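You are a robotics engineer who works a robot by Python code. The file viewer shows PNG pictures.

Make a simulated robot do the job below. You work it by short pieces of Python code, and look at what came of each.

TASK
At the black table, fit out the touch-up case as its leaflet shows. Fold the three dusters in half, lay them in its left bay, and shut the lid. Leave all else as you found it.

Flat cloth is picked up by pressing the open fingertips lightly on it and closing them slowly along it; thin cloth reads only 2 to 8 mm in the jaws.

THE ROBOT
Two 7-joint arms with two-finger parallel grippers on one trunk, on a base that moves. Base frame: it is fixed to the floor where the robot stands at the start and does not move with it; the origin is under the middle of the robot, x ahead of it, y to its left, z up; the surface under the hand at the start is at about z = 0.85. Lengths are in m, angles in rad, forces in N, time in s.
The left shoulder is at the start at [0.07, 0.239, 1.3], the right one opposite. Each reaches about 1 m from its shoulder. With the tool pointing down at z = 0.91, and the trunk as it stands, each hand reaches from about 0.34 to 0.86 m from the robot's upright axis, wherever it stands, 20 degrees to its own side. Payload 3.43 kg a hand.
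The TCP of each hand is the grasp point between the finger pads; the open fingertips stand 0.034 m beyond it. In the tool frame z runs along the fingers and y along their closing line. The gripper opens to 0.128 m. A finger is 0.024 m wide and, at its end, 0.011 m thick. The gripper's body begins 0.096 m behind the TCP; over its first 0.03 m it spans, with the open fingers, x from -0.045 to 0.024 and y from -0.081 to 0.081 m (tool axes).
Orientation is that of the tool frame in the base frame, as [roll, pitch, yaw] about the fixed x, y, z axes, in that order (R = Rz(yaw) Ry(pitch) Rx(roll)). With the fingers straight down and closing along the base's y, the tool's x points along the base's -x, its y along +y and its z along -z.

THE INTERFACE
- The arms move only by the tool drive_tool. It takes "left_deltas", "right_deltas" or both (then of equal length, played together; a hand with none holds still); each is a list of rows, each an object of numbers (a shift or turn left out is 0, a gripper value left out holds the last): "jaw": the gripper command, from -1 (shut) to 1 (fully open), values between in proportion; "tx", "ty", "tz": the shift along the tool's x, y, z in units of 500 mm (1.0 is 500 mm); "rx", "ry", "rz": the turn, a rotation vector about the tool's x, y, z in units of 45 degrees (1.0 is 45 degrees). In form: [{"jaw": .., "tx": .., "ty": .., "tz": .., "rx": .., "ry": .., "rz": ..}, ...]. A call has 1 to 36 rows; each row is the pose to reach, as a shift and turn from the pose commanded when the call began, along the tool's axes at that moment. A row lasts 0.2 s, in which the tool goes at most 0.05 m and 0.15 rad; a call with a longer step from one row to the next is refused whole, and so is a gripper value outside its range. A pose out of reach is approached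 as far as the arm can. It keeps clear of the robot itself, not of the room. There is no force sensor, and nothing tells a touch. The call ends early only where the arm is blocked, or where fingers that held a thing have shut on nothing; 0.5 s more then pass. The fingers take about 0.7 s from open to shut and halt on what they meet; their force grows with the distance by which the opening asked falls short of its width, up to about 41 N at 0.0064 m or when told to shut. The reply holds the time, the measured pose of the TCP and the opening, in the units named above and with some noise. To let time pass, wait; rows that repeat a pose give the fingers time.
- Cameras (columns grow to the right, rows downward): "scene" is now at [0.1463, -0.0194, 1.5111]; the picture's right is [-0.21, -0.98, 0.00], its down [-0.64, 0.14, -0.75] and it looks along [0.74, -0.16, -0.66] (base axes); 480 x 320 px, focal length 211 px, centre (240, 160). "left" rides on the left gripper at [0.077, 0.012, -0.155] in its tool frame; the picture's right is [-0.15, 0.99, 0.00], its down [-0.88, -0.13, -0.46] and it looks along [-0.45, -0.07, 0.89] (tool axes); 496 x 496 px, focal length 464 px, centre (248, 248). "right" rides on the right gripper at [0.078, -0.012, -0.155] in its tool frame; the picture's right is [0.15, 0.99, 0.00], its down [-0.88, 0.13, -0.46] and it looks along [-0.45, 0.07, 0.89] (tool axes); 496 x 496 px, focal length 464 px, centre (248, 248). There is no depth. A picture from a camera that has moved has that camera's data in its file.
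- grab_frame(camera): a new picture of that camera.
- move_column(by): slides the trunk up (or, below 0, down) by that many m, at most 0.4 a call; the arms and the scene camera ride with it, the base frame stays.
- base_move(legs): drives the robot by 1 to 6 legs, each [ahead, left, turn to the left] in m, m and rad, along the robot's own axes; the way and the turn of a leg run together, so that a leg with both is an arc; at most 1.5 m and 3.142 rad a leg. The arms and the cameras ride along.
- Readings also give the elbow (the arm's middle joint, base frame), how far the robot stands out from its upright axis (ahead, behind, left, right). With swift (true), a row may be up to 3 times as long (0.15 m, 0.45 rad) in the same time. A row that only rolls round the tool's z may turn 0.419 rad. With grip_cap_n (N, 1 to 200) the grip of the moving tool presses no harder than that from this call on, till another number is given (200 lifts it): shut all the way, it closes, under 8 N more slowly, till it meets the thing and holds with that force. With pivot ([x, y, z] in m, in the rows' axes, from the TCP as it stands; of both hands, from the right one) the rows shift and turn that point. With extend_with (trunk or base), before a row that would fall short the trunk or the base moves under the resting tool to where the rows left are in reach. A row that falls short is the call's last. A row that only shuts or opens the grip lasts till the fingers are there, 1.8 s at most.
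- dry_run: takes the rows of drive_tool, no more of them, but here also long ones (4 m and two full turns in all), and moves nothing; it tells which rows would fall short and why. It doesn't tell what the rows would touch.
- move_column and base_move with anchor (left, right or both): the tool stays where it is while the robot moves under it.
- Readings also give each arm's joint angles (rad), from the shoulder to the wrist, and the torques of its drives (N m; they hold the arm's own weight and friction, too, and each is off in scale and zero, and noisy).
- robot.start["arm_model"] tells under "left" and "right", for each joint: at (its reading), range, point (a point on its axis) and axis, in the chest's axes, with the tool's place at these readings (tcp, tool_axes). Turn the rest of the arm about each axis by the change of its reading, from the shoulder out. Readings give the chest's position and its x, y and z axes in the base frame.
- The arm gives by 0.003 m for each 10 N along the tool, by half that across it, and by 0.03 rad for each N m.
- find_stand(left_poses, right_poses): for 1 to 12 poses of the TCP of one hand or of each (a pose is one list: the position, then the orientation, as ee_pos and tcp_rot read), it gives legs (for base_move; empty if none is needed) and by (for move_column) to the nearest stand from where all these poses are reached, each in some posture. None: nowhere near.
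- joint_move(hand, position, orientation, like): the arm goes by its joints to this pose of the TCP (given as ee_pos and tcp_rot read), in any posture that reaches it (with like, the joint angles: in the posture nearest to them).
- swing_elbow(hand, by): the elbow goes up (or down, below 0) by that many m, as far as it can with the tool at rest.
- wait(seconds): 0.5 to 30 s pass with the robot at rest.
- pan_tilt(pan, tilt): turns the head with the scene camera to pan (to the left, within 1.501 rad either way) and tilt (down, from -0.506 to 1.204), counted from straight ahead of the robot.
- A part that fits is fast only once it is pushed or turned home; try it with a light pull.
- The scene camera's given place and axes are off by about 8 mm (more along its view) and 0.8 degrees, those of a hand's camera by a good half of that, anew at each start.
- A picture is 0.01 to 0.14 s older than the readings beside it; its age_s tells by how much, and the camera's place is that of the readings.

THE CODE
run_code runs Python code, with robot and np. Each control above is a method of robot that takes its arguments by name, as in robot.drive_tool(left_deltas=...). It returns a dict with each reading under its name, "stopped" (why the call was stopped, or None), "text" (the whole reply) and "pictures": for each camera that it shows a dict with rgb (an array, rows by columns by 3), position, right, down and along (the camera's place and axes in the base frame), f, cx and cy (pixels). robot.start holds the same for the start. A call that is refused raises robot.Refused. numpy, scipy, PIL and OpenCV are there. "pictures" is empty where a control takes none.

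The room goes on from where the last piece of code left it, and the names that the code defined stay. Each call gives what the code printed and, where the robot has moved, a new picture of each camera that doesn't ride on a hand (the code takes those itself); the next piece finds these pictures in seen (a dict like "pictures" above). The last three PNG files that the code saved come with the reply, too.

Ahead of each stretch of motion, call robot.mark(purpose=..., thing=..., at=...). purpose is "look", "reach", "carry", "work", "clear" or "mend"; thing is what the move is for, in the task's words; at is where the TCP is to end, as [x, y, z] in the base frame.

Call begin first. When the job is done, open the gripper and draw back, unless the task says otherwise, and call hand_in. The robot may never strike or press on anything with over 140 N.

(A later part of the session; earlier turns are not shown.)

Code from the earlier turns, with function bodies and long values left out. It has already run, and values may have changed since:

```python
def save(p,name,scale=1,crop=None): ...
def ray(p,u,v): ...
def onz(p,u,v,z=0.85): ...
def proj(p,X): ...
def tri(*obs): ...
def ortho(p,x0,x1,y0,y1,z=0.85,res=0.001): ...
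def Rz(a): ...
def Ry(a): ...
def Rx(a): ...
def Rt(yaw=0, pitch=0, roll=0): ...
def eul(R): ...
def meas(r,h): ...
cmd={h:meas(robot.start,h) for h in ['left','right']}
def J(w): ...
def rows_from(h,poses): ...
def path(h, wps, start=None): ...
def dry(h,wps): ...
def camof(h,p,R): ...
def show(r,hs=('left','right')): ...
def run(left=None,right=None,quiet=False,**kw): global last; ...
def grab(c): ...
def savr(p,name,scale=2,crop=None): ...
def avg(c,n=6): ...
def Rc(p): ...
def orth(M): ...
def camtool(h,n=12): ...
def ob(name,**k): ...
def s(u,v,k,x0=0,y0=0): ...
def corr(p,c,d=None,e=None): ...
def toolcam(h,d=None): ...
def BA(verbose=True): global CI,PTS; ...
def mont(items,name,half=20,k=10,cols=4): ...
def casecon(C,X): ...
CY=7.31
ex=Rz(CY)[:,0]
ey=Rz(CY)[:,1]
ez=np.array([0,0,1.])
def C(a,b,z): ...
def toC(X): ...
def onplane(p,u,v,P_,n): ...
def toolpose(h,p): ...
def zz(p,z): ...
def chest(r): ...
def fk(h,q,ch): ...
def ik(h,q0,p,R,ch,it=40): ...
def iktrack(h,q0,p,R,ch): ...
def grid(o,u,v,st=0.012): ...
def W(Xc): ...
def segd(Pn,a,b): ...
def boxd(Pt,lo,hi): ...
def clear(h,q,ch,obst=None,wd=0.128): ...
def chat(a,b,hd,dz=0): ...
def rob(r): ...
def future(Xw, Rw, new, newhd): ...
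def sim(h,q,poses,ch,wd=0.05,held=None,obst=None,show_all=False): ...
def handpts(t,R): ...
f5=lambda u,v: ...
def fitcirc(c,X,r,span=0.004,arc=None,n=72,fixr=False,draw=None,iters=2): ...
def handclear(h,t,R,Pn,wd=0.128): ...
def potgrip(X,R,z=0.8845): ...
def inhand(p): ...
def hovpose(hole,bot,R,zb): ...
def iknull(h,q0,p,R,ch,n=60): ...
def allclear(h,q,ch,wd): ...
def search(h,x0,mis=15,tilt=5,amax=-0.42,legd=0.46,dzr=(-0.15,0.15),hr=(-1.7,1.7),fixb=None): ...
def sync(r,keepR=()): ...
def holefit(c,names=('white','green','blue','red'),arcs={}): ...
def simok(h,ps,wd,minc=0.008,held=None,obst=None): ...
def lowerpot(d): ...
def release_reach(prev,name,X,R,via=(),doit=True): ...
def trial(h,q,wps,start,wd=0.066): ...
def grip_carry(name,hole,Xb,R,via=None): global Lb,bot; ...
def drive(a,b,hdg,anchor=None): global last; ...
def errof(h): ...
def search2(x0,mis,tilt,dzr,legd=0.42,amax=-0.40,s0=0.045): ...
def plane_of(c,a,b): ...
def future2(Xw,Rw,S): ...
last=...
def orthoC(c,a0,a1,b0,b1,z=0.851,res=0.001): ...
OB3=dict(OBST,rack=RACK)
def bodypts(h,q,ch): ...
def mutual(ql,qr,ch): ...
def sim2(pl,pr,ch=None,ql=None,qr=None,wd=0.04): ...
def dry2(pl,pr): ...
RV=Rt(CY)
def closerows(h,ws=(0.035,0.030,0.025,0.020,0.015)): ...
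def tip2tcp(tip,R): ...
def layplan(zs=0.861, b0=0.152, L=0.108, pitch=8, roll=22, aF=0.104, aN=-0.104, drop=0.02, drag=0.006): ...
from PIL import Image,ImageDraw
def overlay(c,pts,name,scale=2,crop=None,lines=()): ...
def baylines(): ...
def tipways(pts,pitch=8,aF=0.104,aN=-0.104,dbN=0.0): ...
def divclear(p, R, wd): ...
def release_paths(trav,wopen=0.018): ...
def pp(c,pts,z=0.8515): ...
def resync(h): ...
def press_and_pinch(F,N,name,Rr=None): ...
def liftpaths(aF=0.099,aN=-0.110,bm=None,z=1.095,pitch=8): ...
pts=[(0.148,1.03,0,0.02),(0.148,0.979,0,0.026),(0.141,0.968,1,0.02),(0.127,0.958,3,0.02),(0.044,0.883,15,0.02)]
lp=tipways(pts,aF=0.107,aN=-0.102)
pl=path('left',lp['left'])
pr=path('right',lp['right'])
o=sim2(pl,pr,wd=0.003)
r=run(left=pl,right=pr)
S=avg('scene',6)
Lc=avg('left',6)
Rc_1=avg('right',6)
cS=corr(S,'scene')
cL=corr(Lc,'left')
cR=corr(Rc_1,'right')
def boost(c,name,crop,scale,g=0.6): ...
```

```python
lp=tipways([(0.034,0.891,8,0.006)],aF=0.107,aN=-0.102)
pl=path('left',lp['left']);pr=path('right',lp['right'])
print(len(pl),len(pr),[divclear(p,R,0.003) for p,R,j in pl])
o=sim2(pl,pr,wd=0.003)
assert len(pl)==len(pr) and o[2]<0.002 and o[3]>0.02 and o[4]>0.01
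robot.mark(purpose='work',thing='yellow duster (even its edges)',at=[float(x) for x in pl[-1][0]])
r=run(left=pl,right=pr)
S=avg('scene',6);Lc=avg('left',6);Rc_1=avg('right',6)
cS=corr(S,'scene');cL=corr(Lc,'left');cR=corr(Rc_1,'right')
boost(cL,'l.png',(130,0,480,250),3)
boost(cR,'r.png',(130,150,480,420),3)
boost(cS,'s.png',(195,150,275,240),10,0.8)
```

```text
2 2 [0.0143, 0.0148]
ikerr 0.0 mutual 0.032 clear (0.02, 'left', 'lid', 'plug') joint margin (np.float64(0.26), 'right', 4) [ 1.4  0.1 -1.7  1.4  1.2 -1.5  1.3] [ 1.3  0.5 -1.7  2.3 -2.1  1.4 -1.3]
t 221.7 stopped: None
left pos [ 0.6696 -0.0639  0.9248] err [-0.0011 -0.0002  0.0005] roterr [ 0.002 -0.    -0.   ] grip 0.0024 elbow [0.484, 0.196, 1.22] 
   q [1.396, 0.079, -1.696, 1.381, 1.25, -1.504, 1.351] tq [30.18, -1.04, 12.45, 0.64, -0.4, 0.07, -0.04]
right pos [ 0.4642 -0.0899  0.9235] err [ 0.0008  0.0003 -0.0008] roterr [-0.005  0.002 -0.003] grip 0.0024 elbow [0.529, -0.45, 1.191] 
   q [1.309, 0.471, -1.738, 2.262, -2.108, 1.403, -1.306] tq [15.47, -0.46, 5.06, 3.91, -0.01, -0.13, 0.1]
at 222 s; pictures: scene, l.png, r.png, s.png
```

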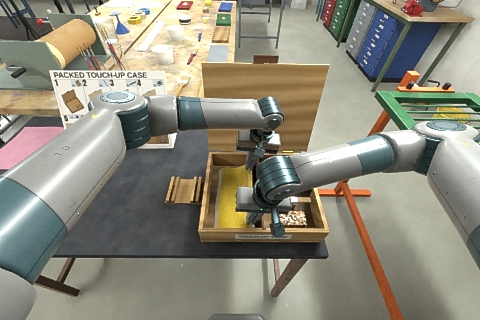

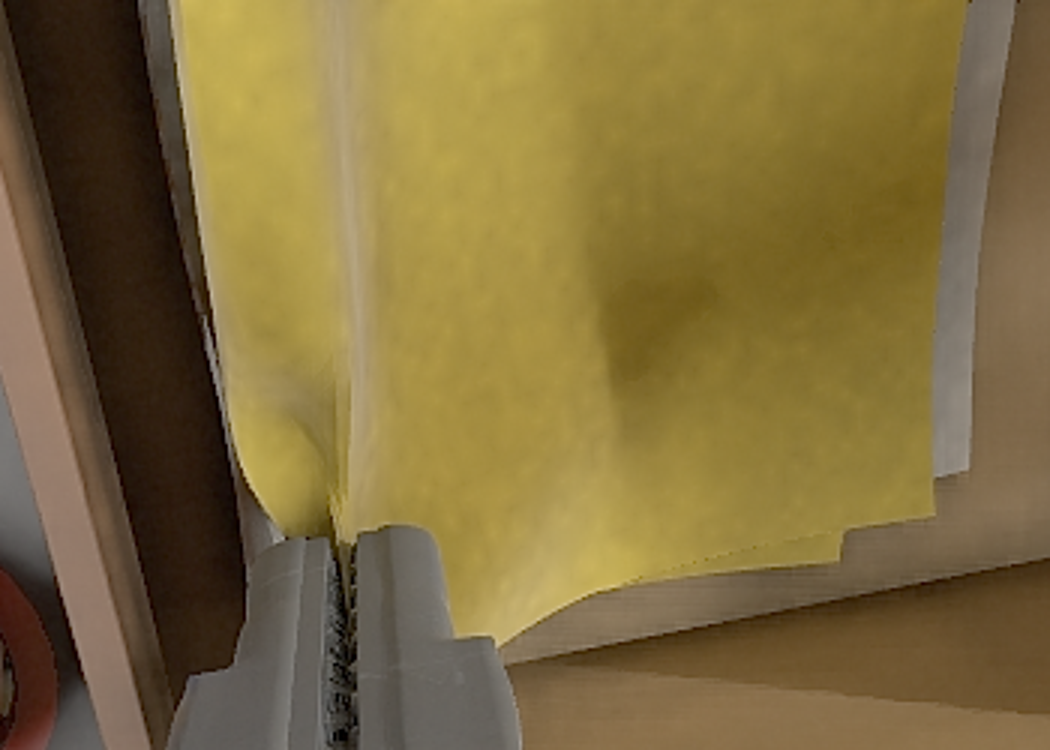

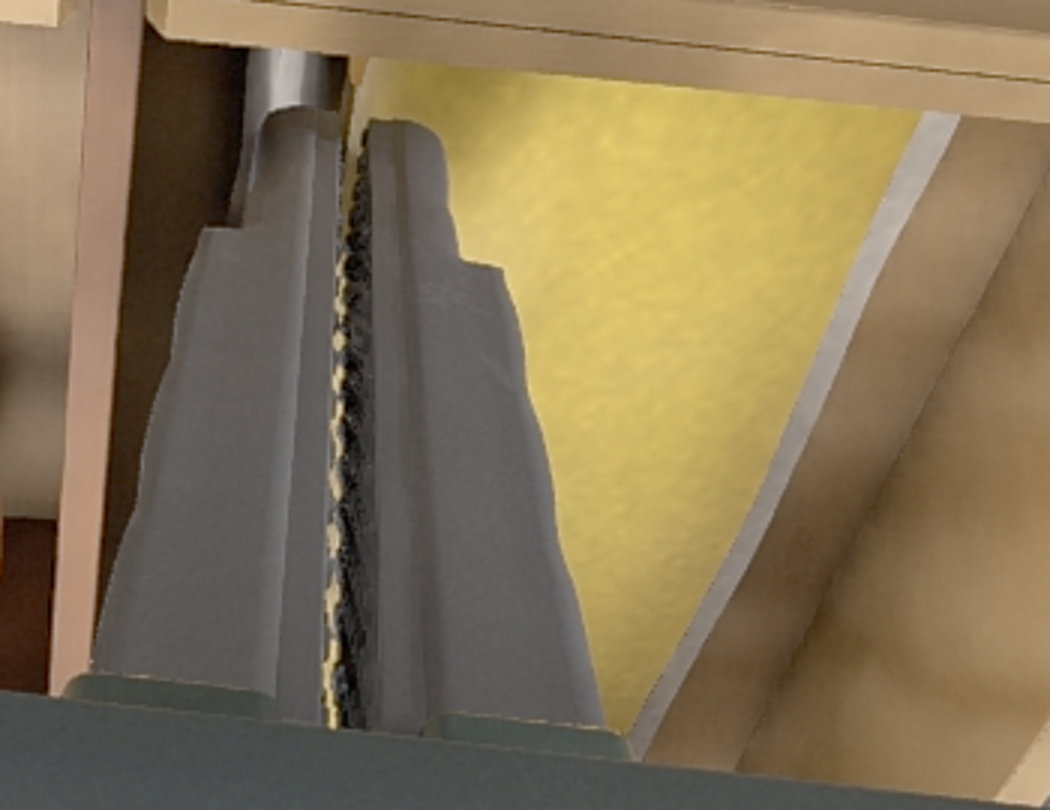

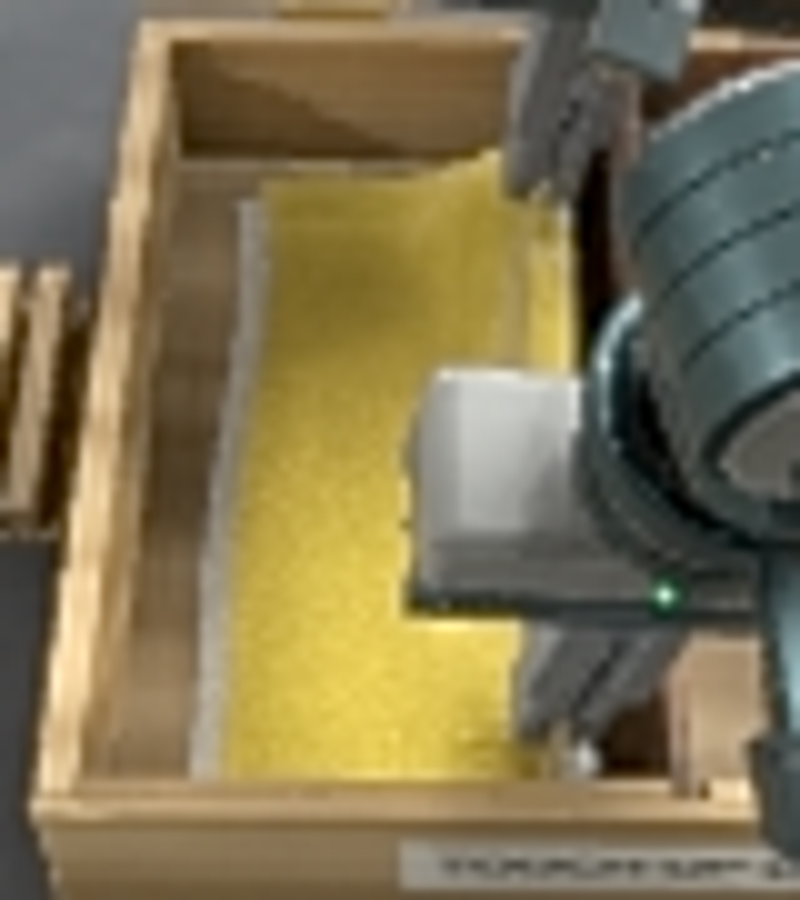

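```python
pp(cL,[(2*(130+934/3),2*515/3),(2*(130+841/3),2*562/3),(2*(130+970/3),2*470/3)],0.866)
# pink pinch points
PF=C(0.348,0.9228,0.8835);PN=C(0.137,0.9285,0.8835)
ql=np.array(last['left_joint angles']);qr=np.array(last['right_joint angles'])
for st in [(-0.42,0.70,0),(-0.40,0.70,0),(-0.38,0.68,0),(-0.44,0.74,0),(-0.40,0.72,10),(-0.45,0.76,0)]:
    ch=chat(*st,-0.002)
    print(st,'leg dist',round(float(np.hypot(st[0]+0.155,st[1]-1.04)),3))
    for pit in (0,8):
        Rr=Rt(CY,pit,0)
        ws=lambda P:[(zz(P,z),Rr,0) for z in (1.0,0.95,0.8835,0.95,1.015,1.095)]
        sim2(ws(PF),ws(PN),ch,ql,qr,0.04)
```

```text
[[0.124, 0.1368], [0.1297, 0.1206], [0.1168, 0.1424]]
(-0.42, 0.7, 0) leg dist 0.431
ikerr 0.0 mutual 0.004 clear (0.068, 'left', 'leaf', 'body') joint margin (np.float64(0.12), 'right', 2) [ 1.6  0.4 -1.5  1.   1.6 -1.6  0.6] [ 1.6 -0.3 -1.5  1.2 -1.6  1.6 -1.7]
ikerr 0.0 mutual 0.019 clear (0.068, 'left', 'leaf', 'body') joint margin (np.float64(0.14), 'right', 2) [ 1.6  0.5 -1.5  1.2  1.5 -1.5  0.7] [ 1.6 -0.2 -1.5  1.3 -1.7  1.6 -1.6]
(-0.4, 0.7, 0) leg dist 0.419
ikerr 0.0 mutual 0.017 clear (0.068, 'left', 'leaf', 'body') joint margin (np.float64(0.13), 'right', 2) [ 1.6  0.5 -1.5  1.2  1.6 -1.6  0.7] [ 1.6 -0.2 -1.5  1.2 -1.6  1.6 -1.7]
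ikerr 0.0 mutual 0.025 clear (0.068, 'left', 'leaf', 'body') joint margin (np.float64(0.15), 'right', 2) [ 1.6  0.5 -1.5  1.3  1.5 -1.5  0.8] [ 1.6 -0.2 -1.5  1.4 -1.7  1.6 -1.6]
(-0.38, 0.68, 0) leg dist 0.425
ikerr 0.0 mutual 0.023 clear (0.068, 'left', 'leaf', 'body') joint margin (np.float64(0.09), 'right', 2) [ 1.6  0.6 -1.5  1.3  1.6 -1.6  0.7] [ 1.6 -0.3 -1.5  1.2 -1.6  1.7 -1.6]
ikerr 0.0 mutual 0.028 clear (0.068, 'left', 'leaf', 'body') joint margin (np.float64(0.1), 'right', 2) [ 1.6  0.6 -1.5  1.4  1.5 -1.5  0.8] [ 1.6 -0.3 -1.5  1.3 -1.7  1.6 -1.5]
(-0.44, 0.74, 0) leg dist 0.414
ikerr 0.0001 mutual -0.006 clear (0.068, 'left', 'leaf', 'body') joint margin (np.float64(0.21), 'right', 2) [ 1.6  0.3 -1.5  0.9  1.6 -1.6  0.6] [ 1.6 -0.2 -1.5  1.2 -1.6  1.6 -1.7]
ikerr 0.0 mutual 0.017 clear (0.068, 'left', 'leaf', 'body') joint margin (np.float64(0.23), 'right', 2) [ 1.6  0.4 -1.5  1.1  1.5 -1.5  0.7] [ 1.6 -0.1 -1.5  1.4 -1.7  1.6 -1.6]
(-0.4, 0.72, 10) leg dist 0.403
ikerr 0.0001 mutual -0.011 clear (0.068, 'left', 'leaf', 'body') joint margin (np.float64(0.37), 'right', 6) [ 1.6  0.1 -1.5  0.9  1.6 -1.6  0.5] [ 1.6  0.  -1.5  1.5 -1.6  1.6 -1.5]
ikerr 0.0 mutual 0.015 clear (0.068, 'left', 'leaf', 'body') joint margin (np.float64(0.36), 'right', 6) [ 1.6  0.2 -1.5  1.1  1.5 -1.5  0.7] [ 1.6  0.  -1.5  1.6 -1.7  1.6 -1.4]
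(-0.45, 0.76, 0) leg dist 0.407
ikerr 0.0001 mutual -0.014 clear (0.068, 'left', 'leaf', 'body') joint margin (np.float64(0.25), 'right', 2) [ 1.6  0.2 -1.5  0.8  1.6 -1.6  0.5] [ 1.6 -0.1 -1.5  1.3 -1.6  1.6 -1.8]
ikerr 0.0 mutual 0.016 clear (0.068, 'left', 'leaf', 'body') joint margin (np.float64(0.27), 'right', 2) [ 1.6  0.3 -1.5  1.   1.5 -1.5  0.7] [ 1.6 -0.1 -1.5  1.4 -1.7  1.6 -1.7]
at 222 s; pictures: none, as the robot has not moved
```

```python
for st in [(-0.38,0.68,0),(-0.37,0.69,0),(-0.36,0.67,0),(-0.37,0.69,-8),(-0.37,0.69,5)]:
    ch=chat(*st,-0.002)
    print(st,'leg dist',round(float(np.hypot(st[0]+0.155,st[1]-1.04)),3))
    ws=lambda P:[(P+(1.0-P[2])*ez-0.125*ex,RV,0.)]+[(zz(P,z),RV,0.) for z in (0.95,0.8835,0.95,1.015)]+[(zz(P,1.095)-0.06*ex-0.03*ey,Rt(CY,8,0),0.),(zz(P,1.095)-0.135*ex-0.16*ey,Rt(CY,8,0),0.)]
    sim2(ws(PF),ws(PN),ch,ql,qr,0.04)
    f=lambda w:[future2(p,R,st)+(-1.0,) for p,R,j in w]
    dry2(f(ws(PF)),f(ws(PN)))
```

```text
(-0.38, 0.68, 0) leg dist 0.425
ikerr 0.0 mutual 0.024 clear (0.068, 'left', 'leaf', 'body') joint margin (np.float64(0.09), 'right', 2) [ 1.6  0.5 -1.5  1.9  1.5 -1.6  1.4] [ 1.6  0.  -1.5  2.1 -1.6  1.7 -1. ]
every row is in reach
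(-0.37, 0.69, 0) leg dist 0.411
ikerr 0.0 mutual 0.031 clear (0.068, 'left', 'leaf', 'body') joint margin (np.float64(0.12), 'right', 2) [ 1.6  0.5 -1.5  1.9  1.5 -1.6  1.4] [ 1.6  0.  -1.5  2.2 -1.6  1.7 -1. ]
every row is in reach
(-0.36, 0.67, 0) leg dist 0.423
ikerr 0.0 mutual 0.031 clear (0.068, 'left', 'leaf', 'body') joint margin (np.float64(0.07), 'right', 2) [ 1.6  0.5 -1.5  1.9  1.5 -1.6  1.4] [ 1.6 -0.  -1.5  2.2 -1.6  1.7 -1. ]
every row is in reach
(-0.37, 0.69, -8) leg dist 0.411
ikerr 0.0572 mutual 0.006 clear (0.068, 'left', 'leaf', 'body') joint margin (np.float64(0.03), 'right', 2) [ 1.6  0.6 -1.5  2.   1.5 -1.6  1.5] [ 1.5 -0.1 -1.4  2.1 -1.7  1.8 -1.1]
right hand would fall short: row 1, 2, 3, 4, 5 (row 1: joint 2 at its end (1 is at the shoulder); short by 0.004 m and 0.0 rad; the last pose is in reach with the trunk moved by 0.05 m; with extend_with the robot looks for a place from which the rows are in reach)
(-0.37, 0.69, 5) leg dist 0.411
ikerr 0.0 mutual 0.02 clear (0.068, 'left', 'leaf', 'body') joint margin (np.float64(0.21), 'right', 2) [ 1.6  0.3 -1.5  1.8  1.5 -1.6  1.4] [ 1.6  0.1 -1.5  2.2 -1.6  1.7 -0.9]
every row is in reach
at 222 s; pictures: scene
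```

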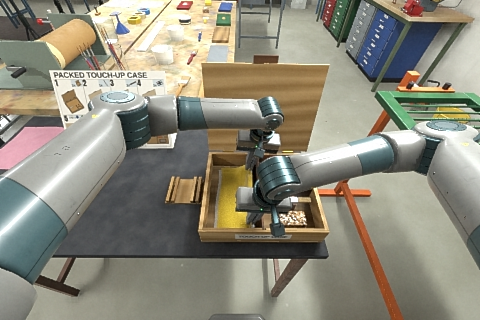

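```python
def release_paths(trav,wopen=0.018,sh=0.002,jt=0.04):
    out={}
    for h in ('left','right'):
        p,R=cmd[h]
        p2=p+sh*R[:,1]
        w=[dict(p=p2,j=J(wopen),n=2),dict(p=p2+0.012*ez,v=0.012),dict(p=p2+0.06*ez-0.004*ex,v=0.03)]
        if trav: w.append(dict(p=trav[h],R=RV,j=J(jt),v=0.045,n=4))
        out[h]=path(h,w)
    return out['left'],out['right']
trav={'left':C(0.060,0.298,1.0),'right':C(-0.151,0.304,1.0)}
pl,pr=release_paths(trav)
print(len(pl),len(pr),[divclear(p,R,0.018) for p,R,j in pl[:7]],[np.round(toC(p),3).tolist() for p,R,j in pl[4:]])
o=sim2(pl,pr,wd=0.02)
assert len(pl)==len(pr) and o[2]<0.002 and o[3]>0.02 and o[4]>0.01 and dry2(pl,pr)
# fingertips must be over the left wall (0.926) when they cross it
assert all(p[2]-0.034>0.938 for p,R,j in pl+pr if toC(p)[1]>0.12)
robot.mark(purpose='clear',thing='yellow duster',at=[float(x) for x in pl[-1][0]])
r=run(left=pl,right=pr)
S=avg('scene',6);Lc=avg('left',4);Rc_1=avg('right',4)
cS=corr(S,'scene');cL=corr(Lc,'left');cR=corr(Rc_1,'right')
boost(cS,'s.png',(195,145,335,245),7,0.9);save(Lc,'l.png',2); save(Rc_1,'r.png',2)
```

```text
12 13 [0.0083, 0.0093, 0.0101, 0.011, 0.0155, 0.0345, 0.0668] [[0.1, 0.031, 0.961], [0.098, 0.031, 0.985], [0.092, 0.076, 0.987], [0.086, 0.12, 0.99], [0.079, 0.165, 0.992], [0.073, 0.209, 0.995], [0.066, 0.254, 0.997], [0.06, 0.298, 1.0]]
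ikerr 0.0001 mutual 0.032 clear (0.022, 'left', 'lid', 'plug') joint margin (np.float64(0.13), 'right', 2) [ 1.5  0.7 -1.6  1.8  1.5 -1.5  1. ] [ 1.4 -0.3 -1.6  1.6 -1.7  1.6 -1.2]
Traceback (most recent call last):
  File "code121", line 15, in <module>
    assert len(pl)==len(pr) and o[2]<0.002 and o[3]>0.02 and o[4]>0.01 and dry2(pl,pr)
           ^^^^^^^^^^^^^^^^^^^^^^^^^^^^^^^^^^^^^^^^^^^^^^^^^^^^^^^^^^^^^^^^^^^^^^^^^^^
AssertionError
at 222 s; pictures: none, as the robot has not moved
```

```python
def release_paths(trav,wopen=0.018,sh=0.002,jt=0.04,nt=7):
    out={}
    for h in ('left','right'):
        p,R=cmd[h]
        p2=p+sh*R[:,1]
        w=[dict(p=p2,j=J(wopen),n=2),dict(p=p2+0.012*ez,v=0.02),dict(p=p2+0.06*ez-0.004*ex,v=0.03)]
        if trav: w.append(dict(p=trav[h],R=RV,j=J(jt),v=0.048,n=nt))
        out[h]=path(h,w)
    return out['left'],out['right']
pl,pr=release_paths(trav)
print(len(pl),len(pr))
o=sim2(pl,pr,wd=0.02)
assert len(pl)==len(pr) and o[2]<0.002 and o[3]>0.02 and o[4]>0.01 and dry2(pl,pr)
assert all(p[2]-0.034>0.938 for p,R,j in pl+pr if toC(p)[1]>0.12)
robot.mark(purpose='clear',thing='yellow duster',at=[float(x) for x in pl[-1][0]])
r=run(left=pl,right=pr)
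S=avg('scene',6);Lc=avg('left',4);Rc_1=avg('right',4)
cS=corr(S,'scene');cL=corr(Lc,'left');cR=corr(Rc_1,'right')
boost(cS,'s.png',(195,145,335,245),7,0.9);save(Lc,'l.png',2); save(Rc_1,'r.png',2)
```

```text
12 12
ikerr 0.0001 mutual 0.032 clear (0.022, 'left', 'lid', 'plug') joint margin (np.float64(0.13), 'right', 2) [ 1.5  0.7 -1.6  1.8  1.5 -1.5  1. ] [ 1.4 -0.3 -1.6  1.6 -1.7  1.6 -1.2]
every row is in reach
t 224.7 stopped: None
left pos [0.5936 0.1984 1.0001] err [-0.0009  0.0009  0.0001] roterr [ 0.004 -0.    -0.   ] grip 0.0403 elbow [0.362, 0.447, 1.259] 
   q [1.45, 0.747, -1.56, 1.81, 1.466, -1.518, 1.059] tq [26.25, 0.5, 12.98, -0.16, 0.02, -0.01, -0.1]
right pos [0.3843 0.1768 1.0004] err [-0.0001  0.0002  0.0004] roterr [-0.007  0.003 -0.002] grip 0.0403 elbow [0.507, -0.14, 1.239] 
   q [1.428, -0.267, -1.609, 1.649, -1.712, 1.576, -1.22] tq [15.18, -3.73, 6.09, 1.86, -0.17, -0.14, 0.12]
at 225 s; pictures: scene, s.png, l.png, r.png
```

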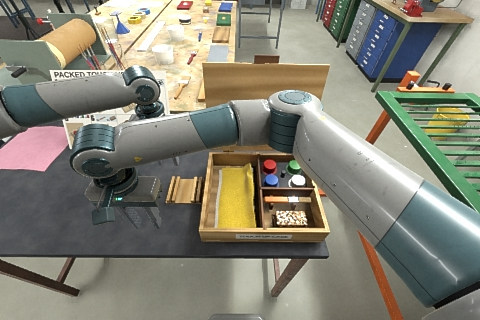

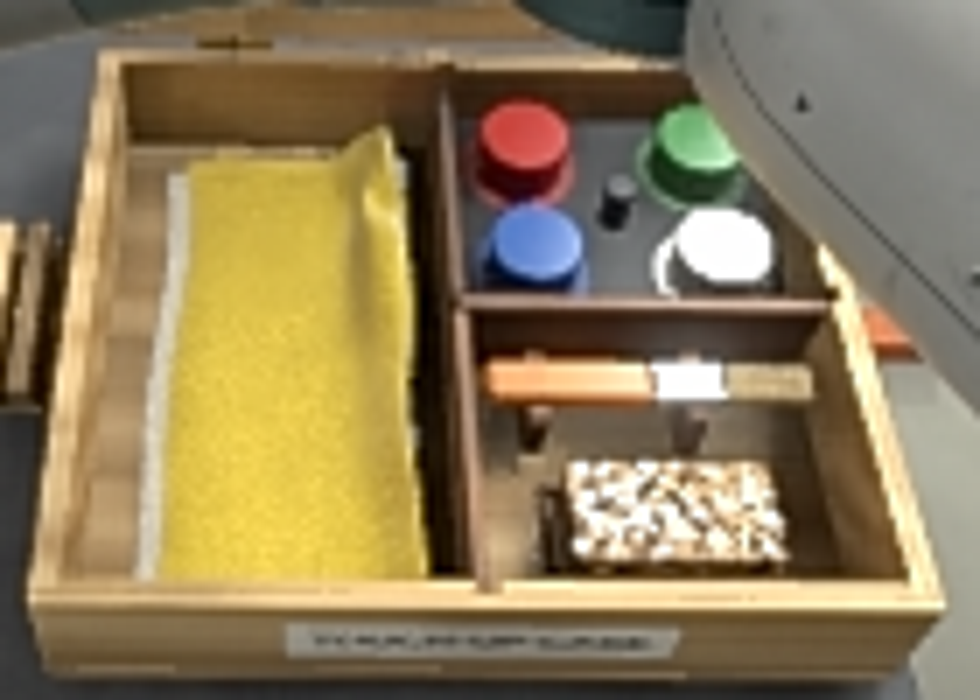

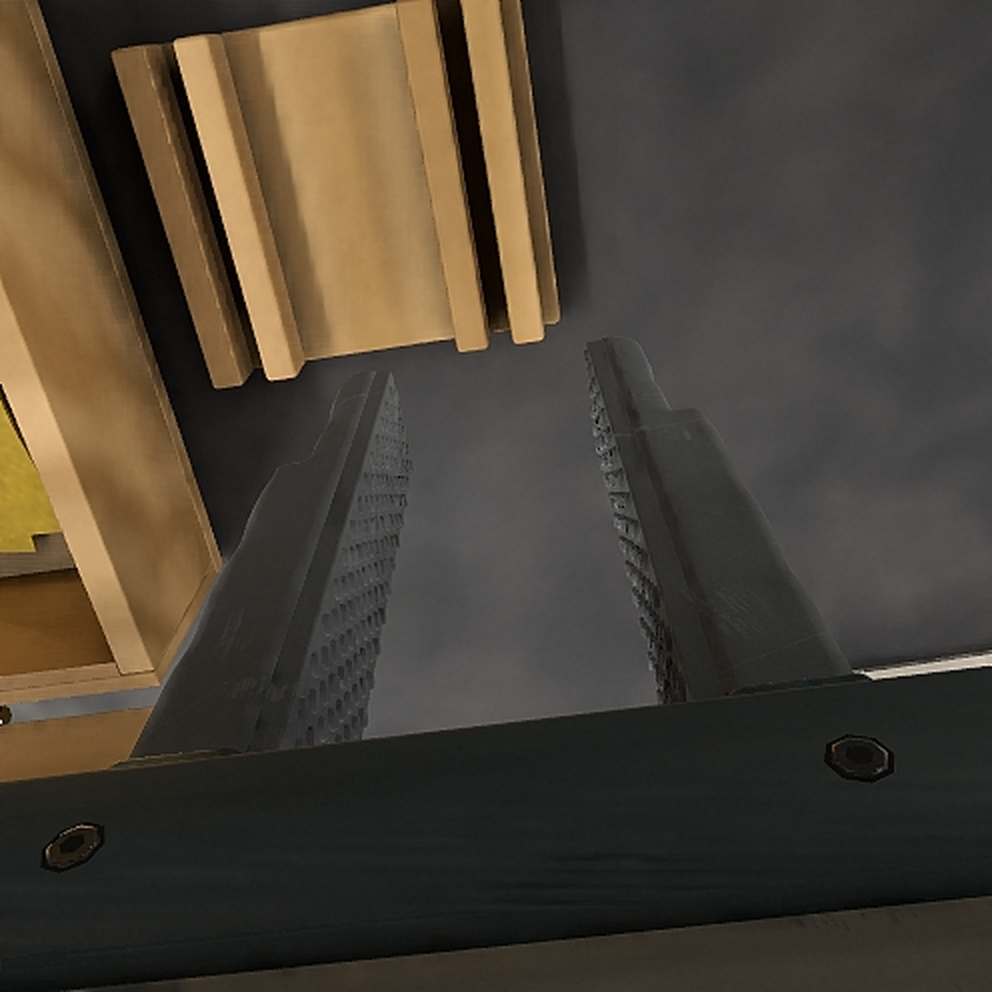

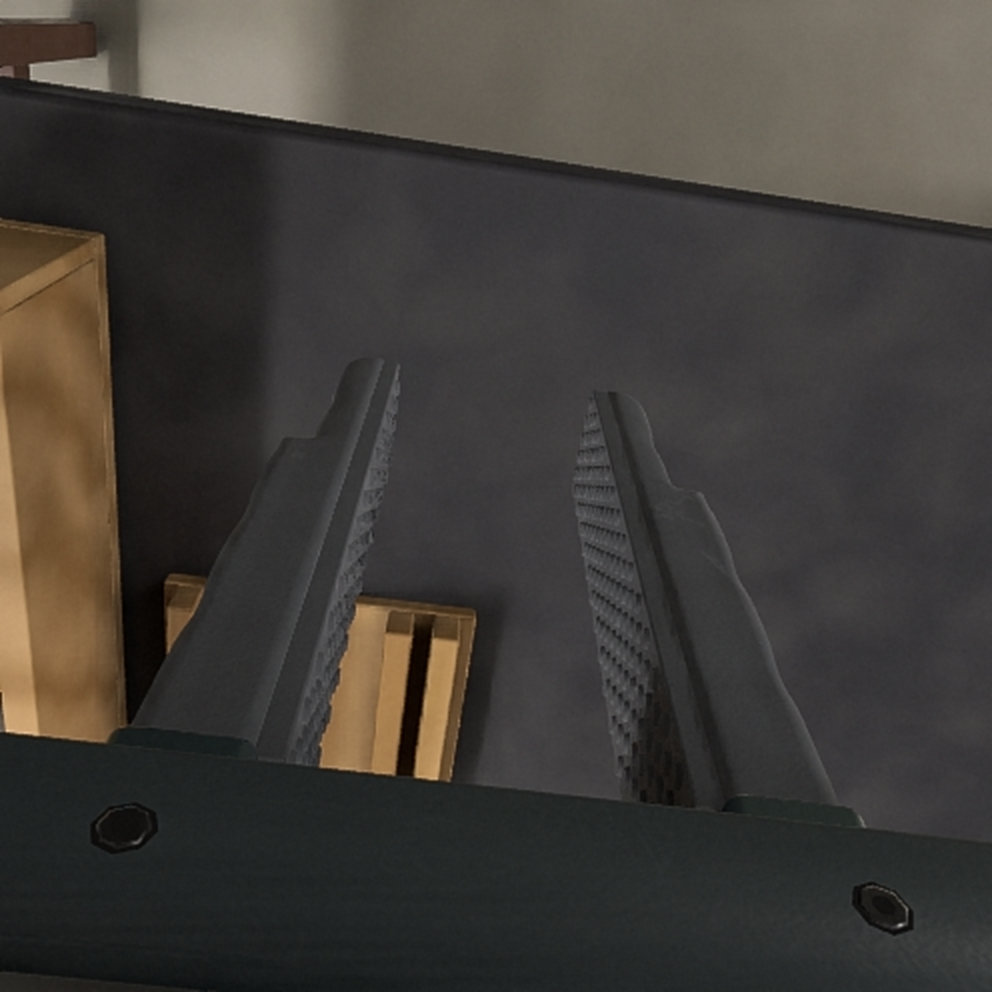

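```python
o_,d_=ray(cS,195+385/7,145+127/7)
for a in (0.115,0.122,0.128):
    oc=toC(o_);dc=d_@Rz(CY);t=(a-oc[0])/dc[0];print((oc+t*dc).round(4))
robot.mark(purpose='reach',thing='pink duster',at=[float(x) for x in C(0.23,0.923,1.0)])
r=drive(-0.372,0.688,0)
print(toC(cmd['left'][0]),toC(cmd['right'][0]),errof('left'),errof('right'))
S=avg('scene',4);Lc=avg('left',4);Rc_1=avg('right',4)
cS=corr(S,'scene');cL=corr(Lc,'left');cR=corr(Rc_1,'right')
save(S,'s.png',2);save(Lc,'l.png',2); save(Rc_1,'r.png',2)
```

```text
[0.115  0.0294 0.9075]
[0.122  0.0288 0.8995]
[0.128  0.0283 0.8926]
t 228.3 base [-0.3738  0.6862  0.    ] -0.20532334037779165 [0.65, 0.3, 0.58, 0.31] stopped None
[0.2294 0.9151 0.9996] [0.0178 0.923  0.9994] [-0.0007  0.0004  0.0004] [-0.0001  0.0003  0.0007]
at 228 s; pictures: scene, s.png, l.png, r.png
```

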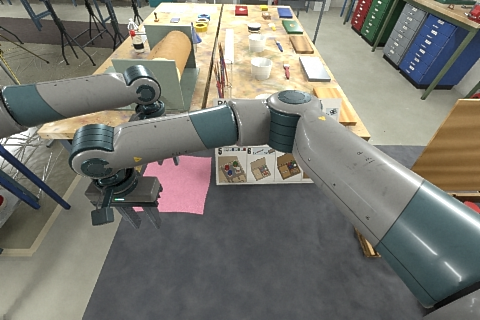

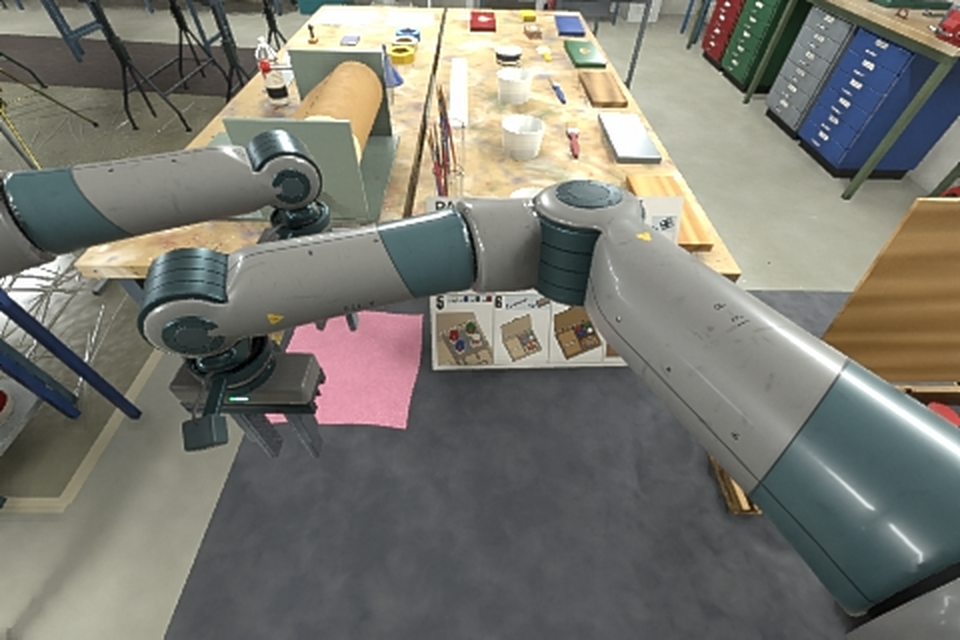

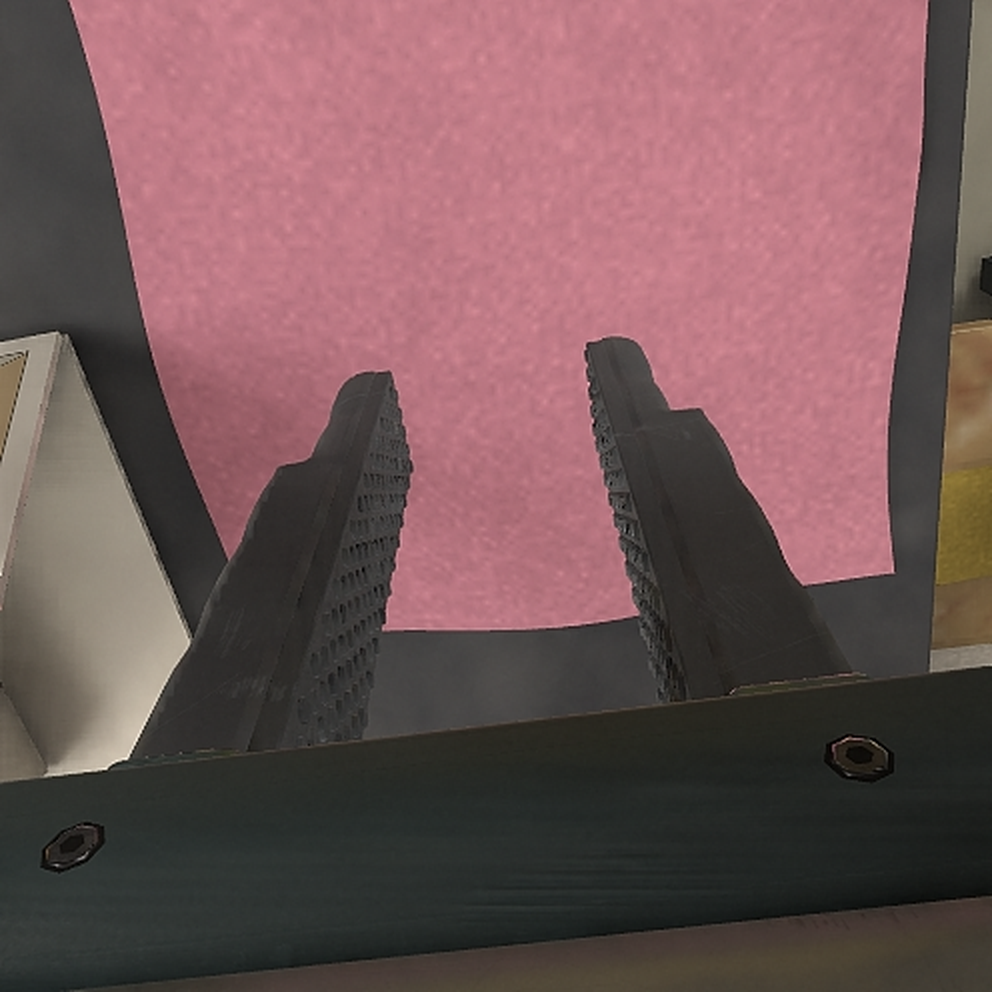

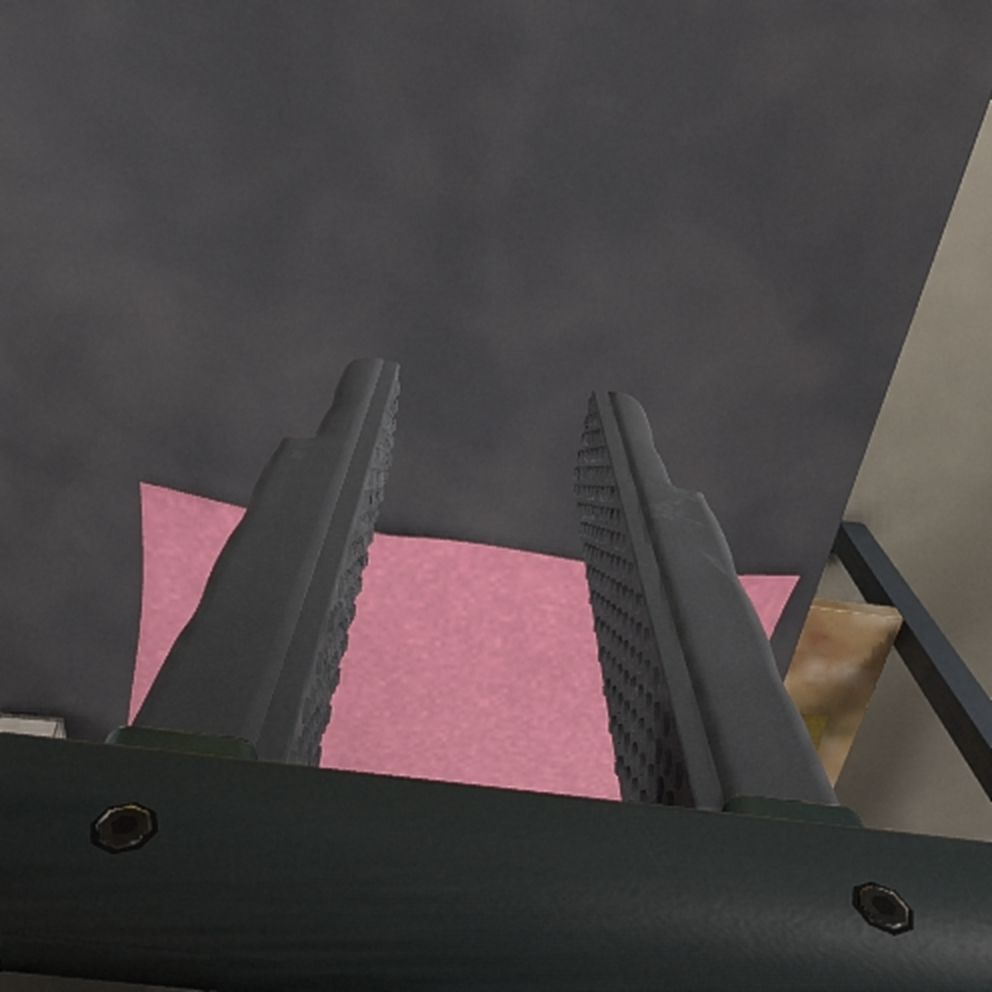

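```python
pf=pp(cL,[(894,573),(560,628)]);pn=pp(cR,[(140,482),(800,575),(480,543)])
fr=toC(onz(cS,423/2,315/2,0.8515));print(fr)
bN=pn[:2,1].mean();bF=pf[0,1]-0.1244
print(bF,bN)
PF=C(pf[1,0]-0.022,bF+0.0006,0.8835);PN=C(pn[2,0]+0.022,bN-0.0006,0.8835)
print(toC(PF),toC(PN))
assert abs(toC(PF)[0]-0.348)<0.006 and abs(toC(PN)[0]-0.137)<0.006 and abs(bF-0.922)<0.006 and abs(bN-0.929)<0.006
for h in cmd: resync(h)
r=press_and_pinch(PF,PN,'pink duster')
save(grab('left'),'l.png',2); save(grab('right'),'r.png',2)
```

```text
[[0.3632, 1.0478], [0.3689, 0.9187]]
[[0.1057, 0.8058], [0.1101, 1.0546], [0.1135, 0.9317]]
[0.3597 0.7989 0.8515]
0.923402999191446 0.9301876026710396
[0.3469 0.924  0.8835] [0.1355 0.9296 0.8835]
ikerr 0.0 mutual 0.03 clear (0.067, 'left', 'leaf', 'body') joint margin (np.float64(0.12), 'right', 2) [ 1.3  0.5 -1.6  1.2  1.4 -1.4  0.7] [ 1.3 -0.3 -1.7  1.2 -1.8  1.4 -1.6]
every row is in reach
t 230.3 stopped: None
left pos [0.7994 0.8544 0.8857] err [-0.     -0.0005  0.0022] roterr [-0.004  0.002 -0.003] grip 0.0403 elbow [0.504, 1.004, 1.201] 
   q [1.321, 0.522, -1.593, 1.211, 1.412, -1.36, 0.714] tq [28.19, 0.94, 10.7, -0.37, 0.02, 0.15, -0.04]
right pos [0.5892 0.8323 0.8859] err [ 0.0002 -0.0013  0.0024] roterr [-0.     0.002  0.004] grip 0.0403 elbow [0.579, 0.497, 1.186] 
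   q [1.3, -0.284, -1.723, 1.199, -1.791, 1.408, -1.616] tq [15.58, -6.48, 4.6, 2.47, 0.14, -0.07, 0.09]
t 233.6 stopped: None
left pos [0.7997 0.8534 0.8858] err [ 0.0003 -0.0015  0.0023] roterr [ 0.004  0.002 -0.002] grip 0.0024 elbow [0.503, 1.004, 1.2] 
   q [1.319, 0.522, -1.588, 1.21, 1.415, -1.356, 0.707] tq [27.37, 2.11, 9.66, -0.92, -0.31, -0.02, -0.12]
right pos [0.5892 0.8325 0.8858] err [ 0.0002 -0.0011  0.0023] roterr [-0.002 -0.005  0.002] grip 0.0024 elbow [0.579, 0.498, 1.186] 
   q [1.3, -0.286, -1.726, 1.201, -1.796, 1.405, -1.613] tq [15.82, -5.67, 4.17, 1.63, 0.16, -0.2, 0.04]
at 234 s; pictures: scene, l.png, r.png
```

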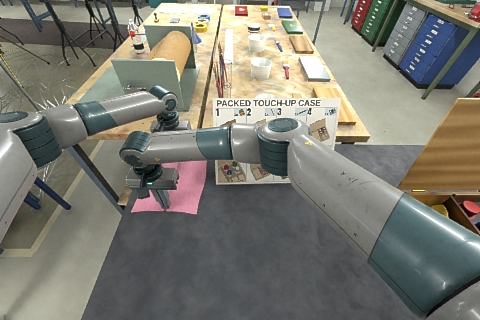

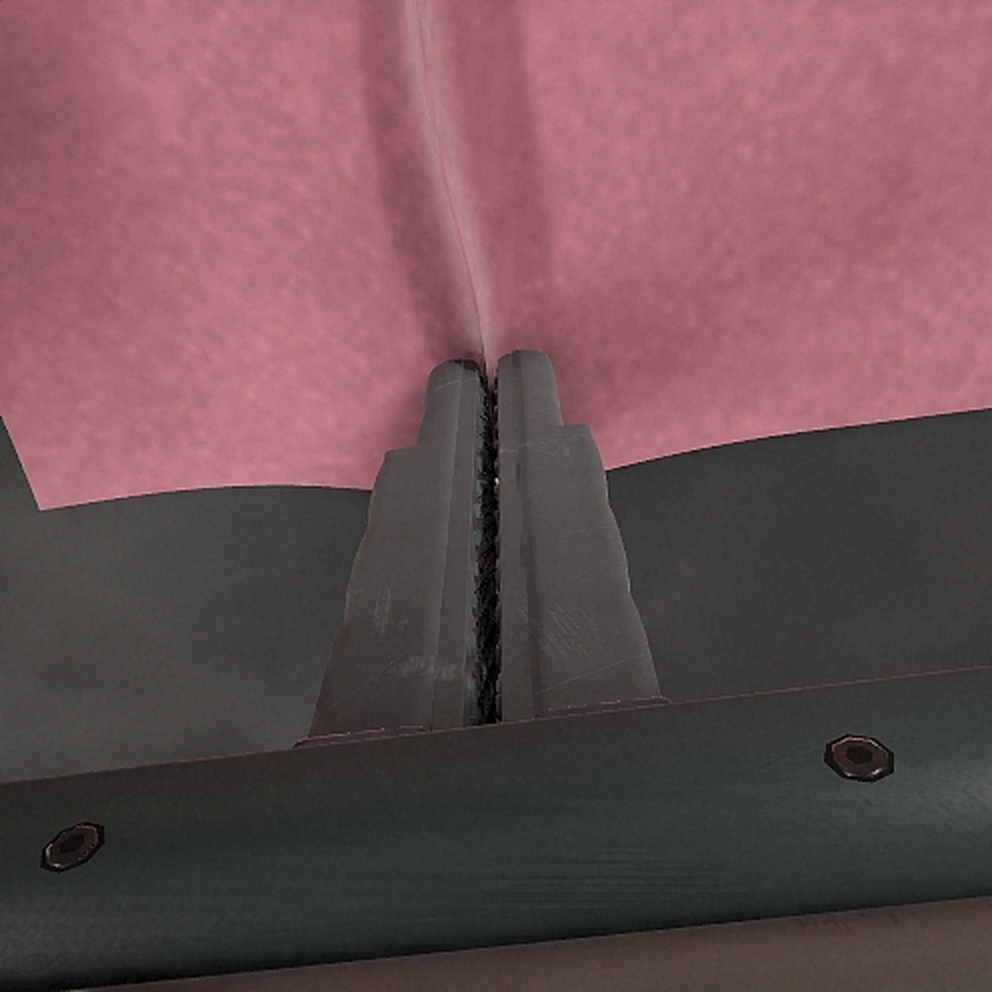

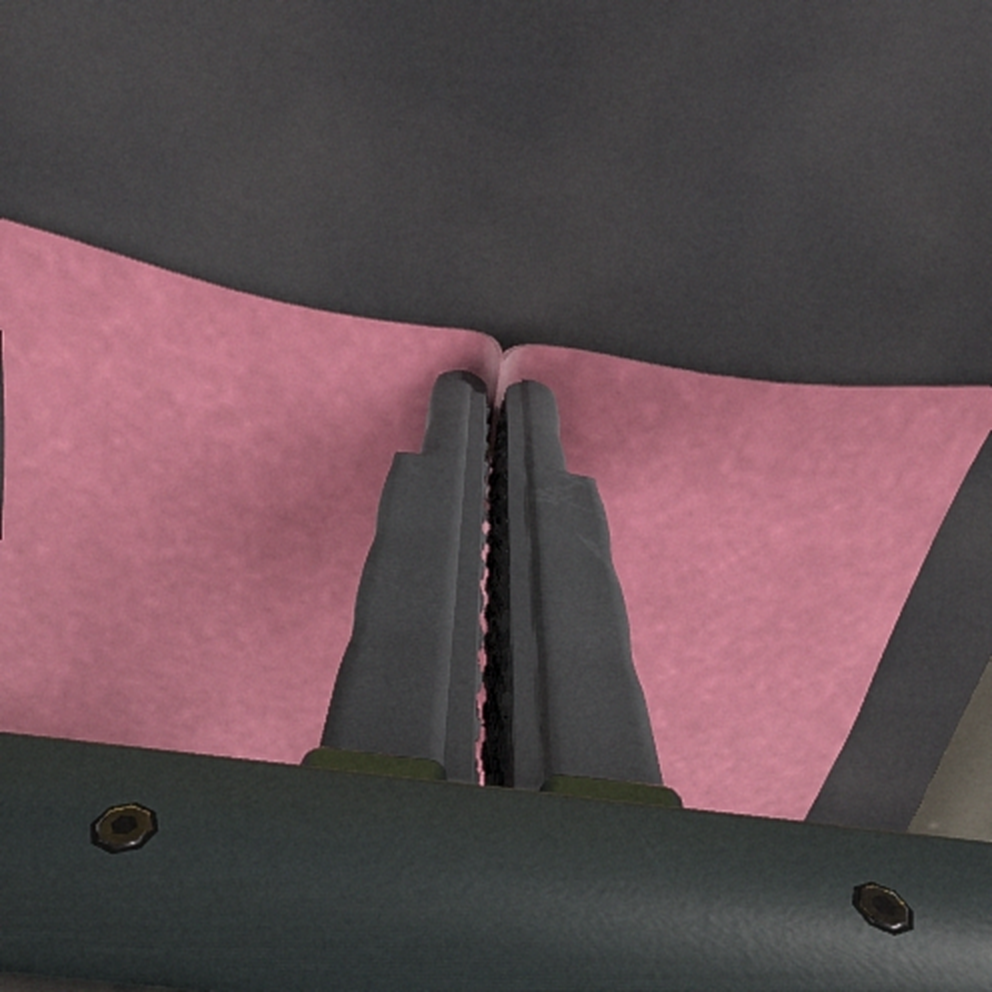

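```python
bl=toC(cmd['left'][0]);br=toC(cmd['right'][0]);RP=Rt(CY,8,0);RPh=Rt(CY,5,0)
def lp3(b0,da):
    return [dict(p=C(b0[0],b0[1],0.90),v=0.02),dict(p=C(b0[0]+(0.001 if da else -0.001),b0[1],1.015),v=0.03),
            dict(p=C(0.262+da,0.915,1.085),R=RPh,v=0.04,n=4),dict(p=C(0.226+da,0.86,1.095),R=RP,v=0.04,n=2),dict(p=C(0.216+da,0.775,1.095),v=0.04,n=3)]
pl=path('left',lp3(bl,0));pr=path('right',lp3(br,-0.2095))
o=sim2(pl,pr,wd=0.003)
# hanging cloth against the leaflet
Pn=OB3['leaf'];m=1
for (p,R,j) in pl:
    for dz in (0.034,0.09,0.145):
        for db in (-0.03,0,0.03): m=min(m,np.linalg.norm(Pn-(p+0.03*ex+db*ey-dz*ez),axis=1).min())
print('cloth-leaflet',round(m,3))
assert len(pl)==len(pr) and o[2]<0.002 and o[3]>0.02 and o[4]>0.01 and m>0.02 and dry2(pl,pr)
robot.mark(purpose='work',thing='pink duster (fold in half by lifting its midline)',at=[float(x) for x in pl[-1][0]])
r=run(left=pl,right=pr)
S=avg('scene',4);Lc=avg('left',4);Rc_1=avg('right',4)
cS=corr(S,'scene');cL=corr(Lc,'left');cR=corr(Rc_1,'right')
save(S,'s.png',2);save(Lc,'l.png',2); save(Rc_1,'r.png',2)
```

```text
ikerr 0.0 mutual 0.028 clear (0.068, 'left', 'leaf', 'body') joint margin (np.float64(0.11), 'right', 2) [ 1.6  0.5 -1.5  1.9  1.5 -1.6  1.4] [ 1.6  0.  -1.5  2.1 -1.6  1.7 -1. ]
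cloth-leaflet 0.027
every row is in reach
t 237.0 stopped: None
left pos [0.6881 0.6887 1.0952] err [-0.0004 -0.0018  0.0002] roterr [-0.004 -0.001 -0.003] grip 0.0024 elbow [0.522, 0.995, 1.31] 
   q [1.6, 0.492, -1.513, 1.897, 1.475, -1.609, 1.403] tq [27.65, -0.23, 13.51, -1.54, -0.15, 0.27, -0.15]
right pos [0.4803 0.6615 1.095 ] err [-0.0004 -0.0023  0.    ] roterr [ 0.001 -0.001  0.002] grip 0.0024 elbow [0.637, 0.38, 1.312] 
   q [1.602, 0.01, -1.492, 2.164, -1.623, 1.698, -0.995] tq [15.61, -0.61, 5.4, -1.13, 0.01, 0.09, 0.08]
at 240 s; pictures: scene, s.png, l.png, r.png
```

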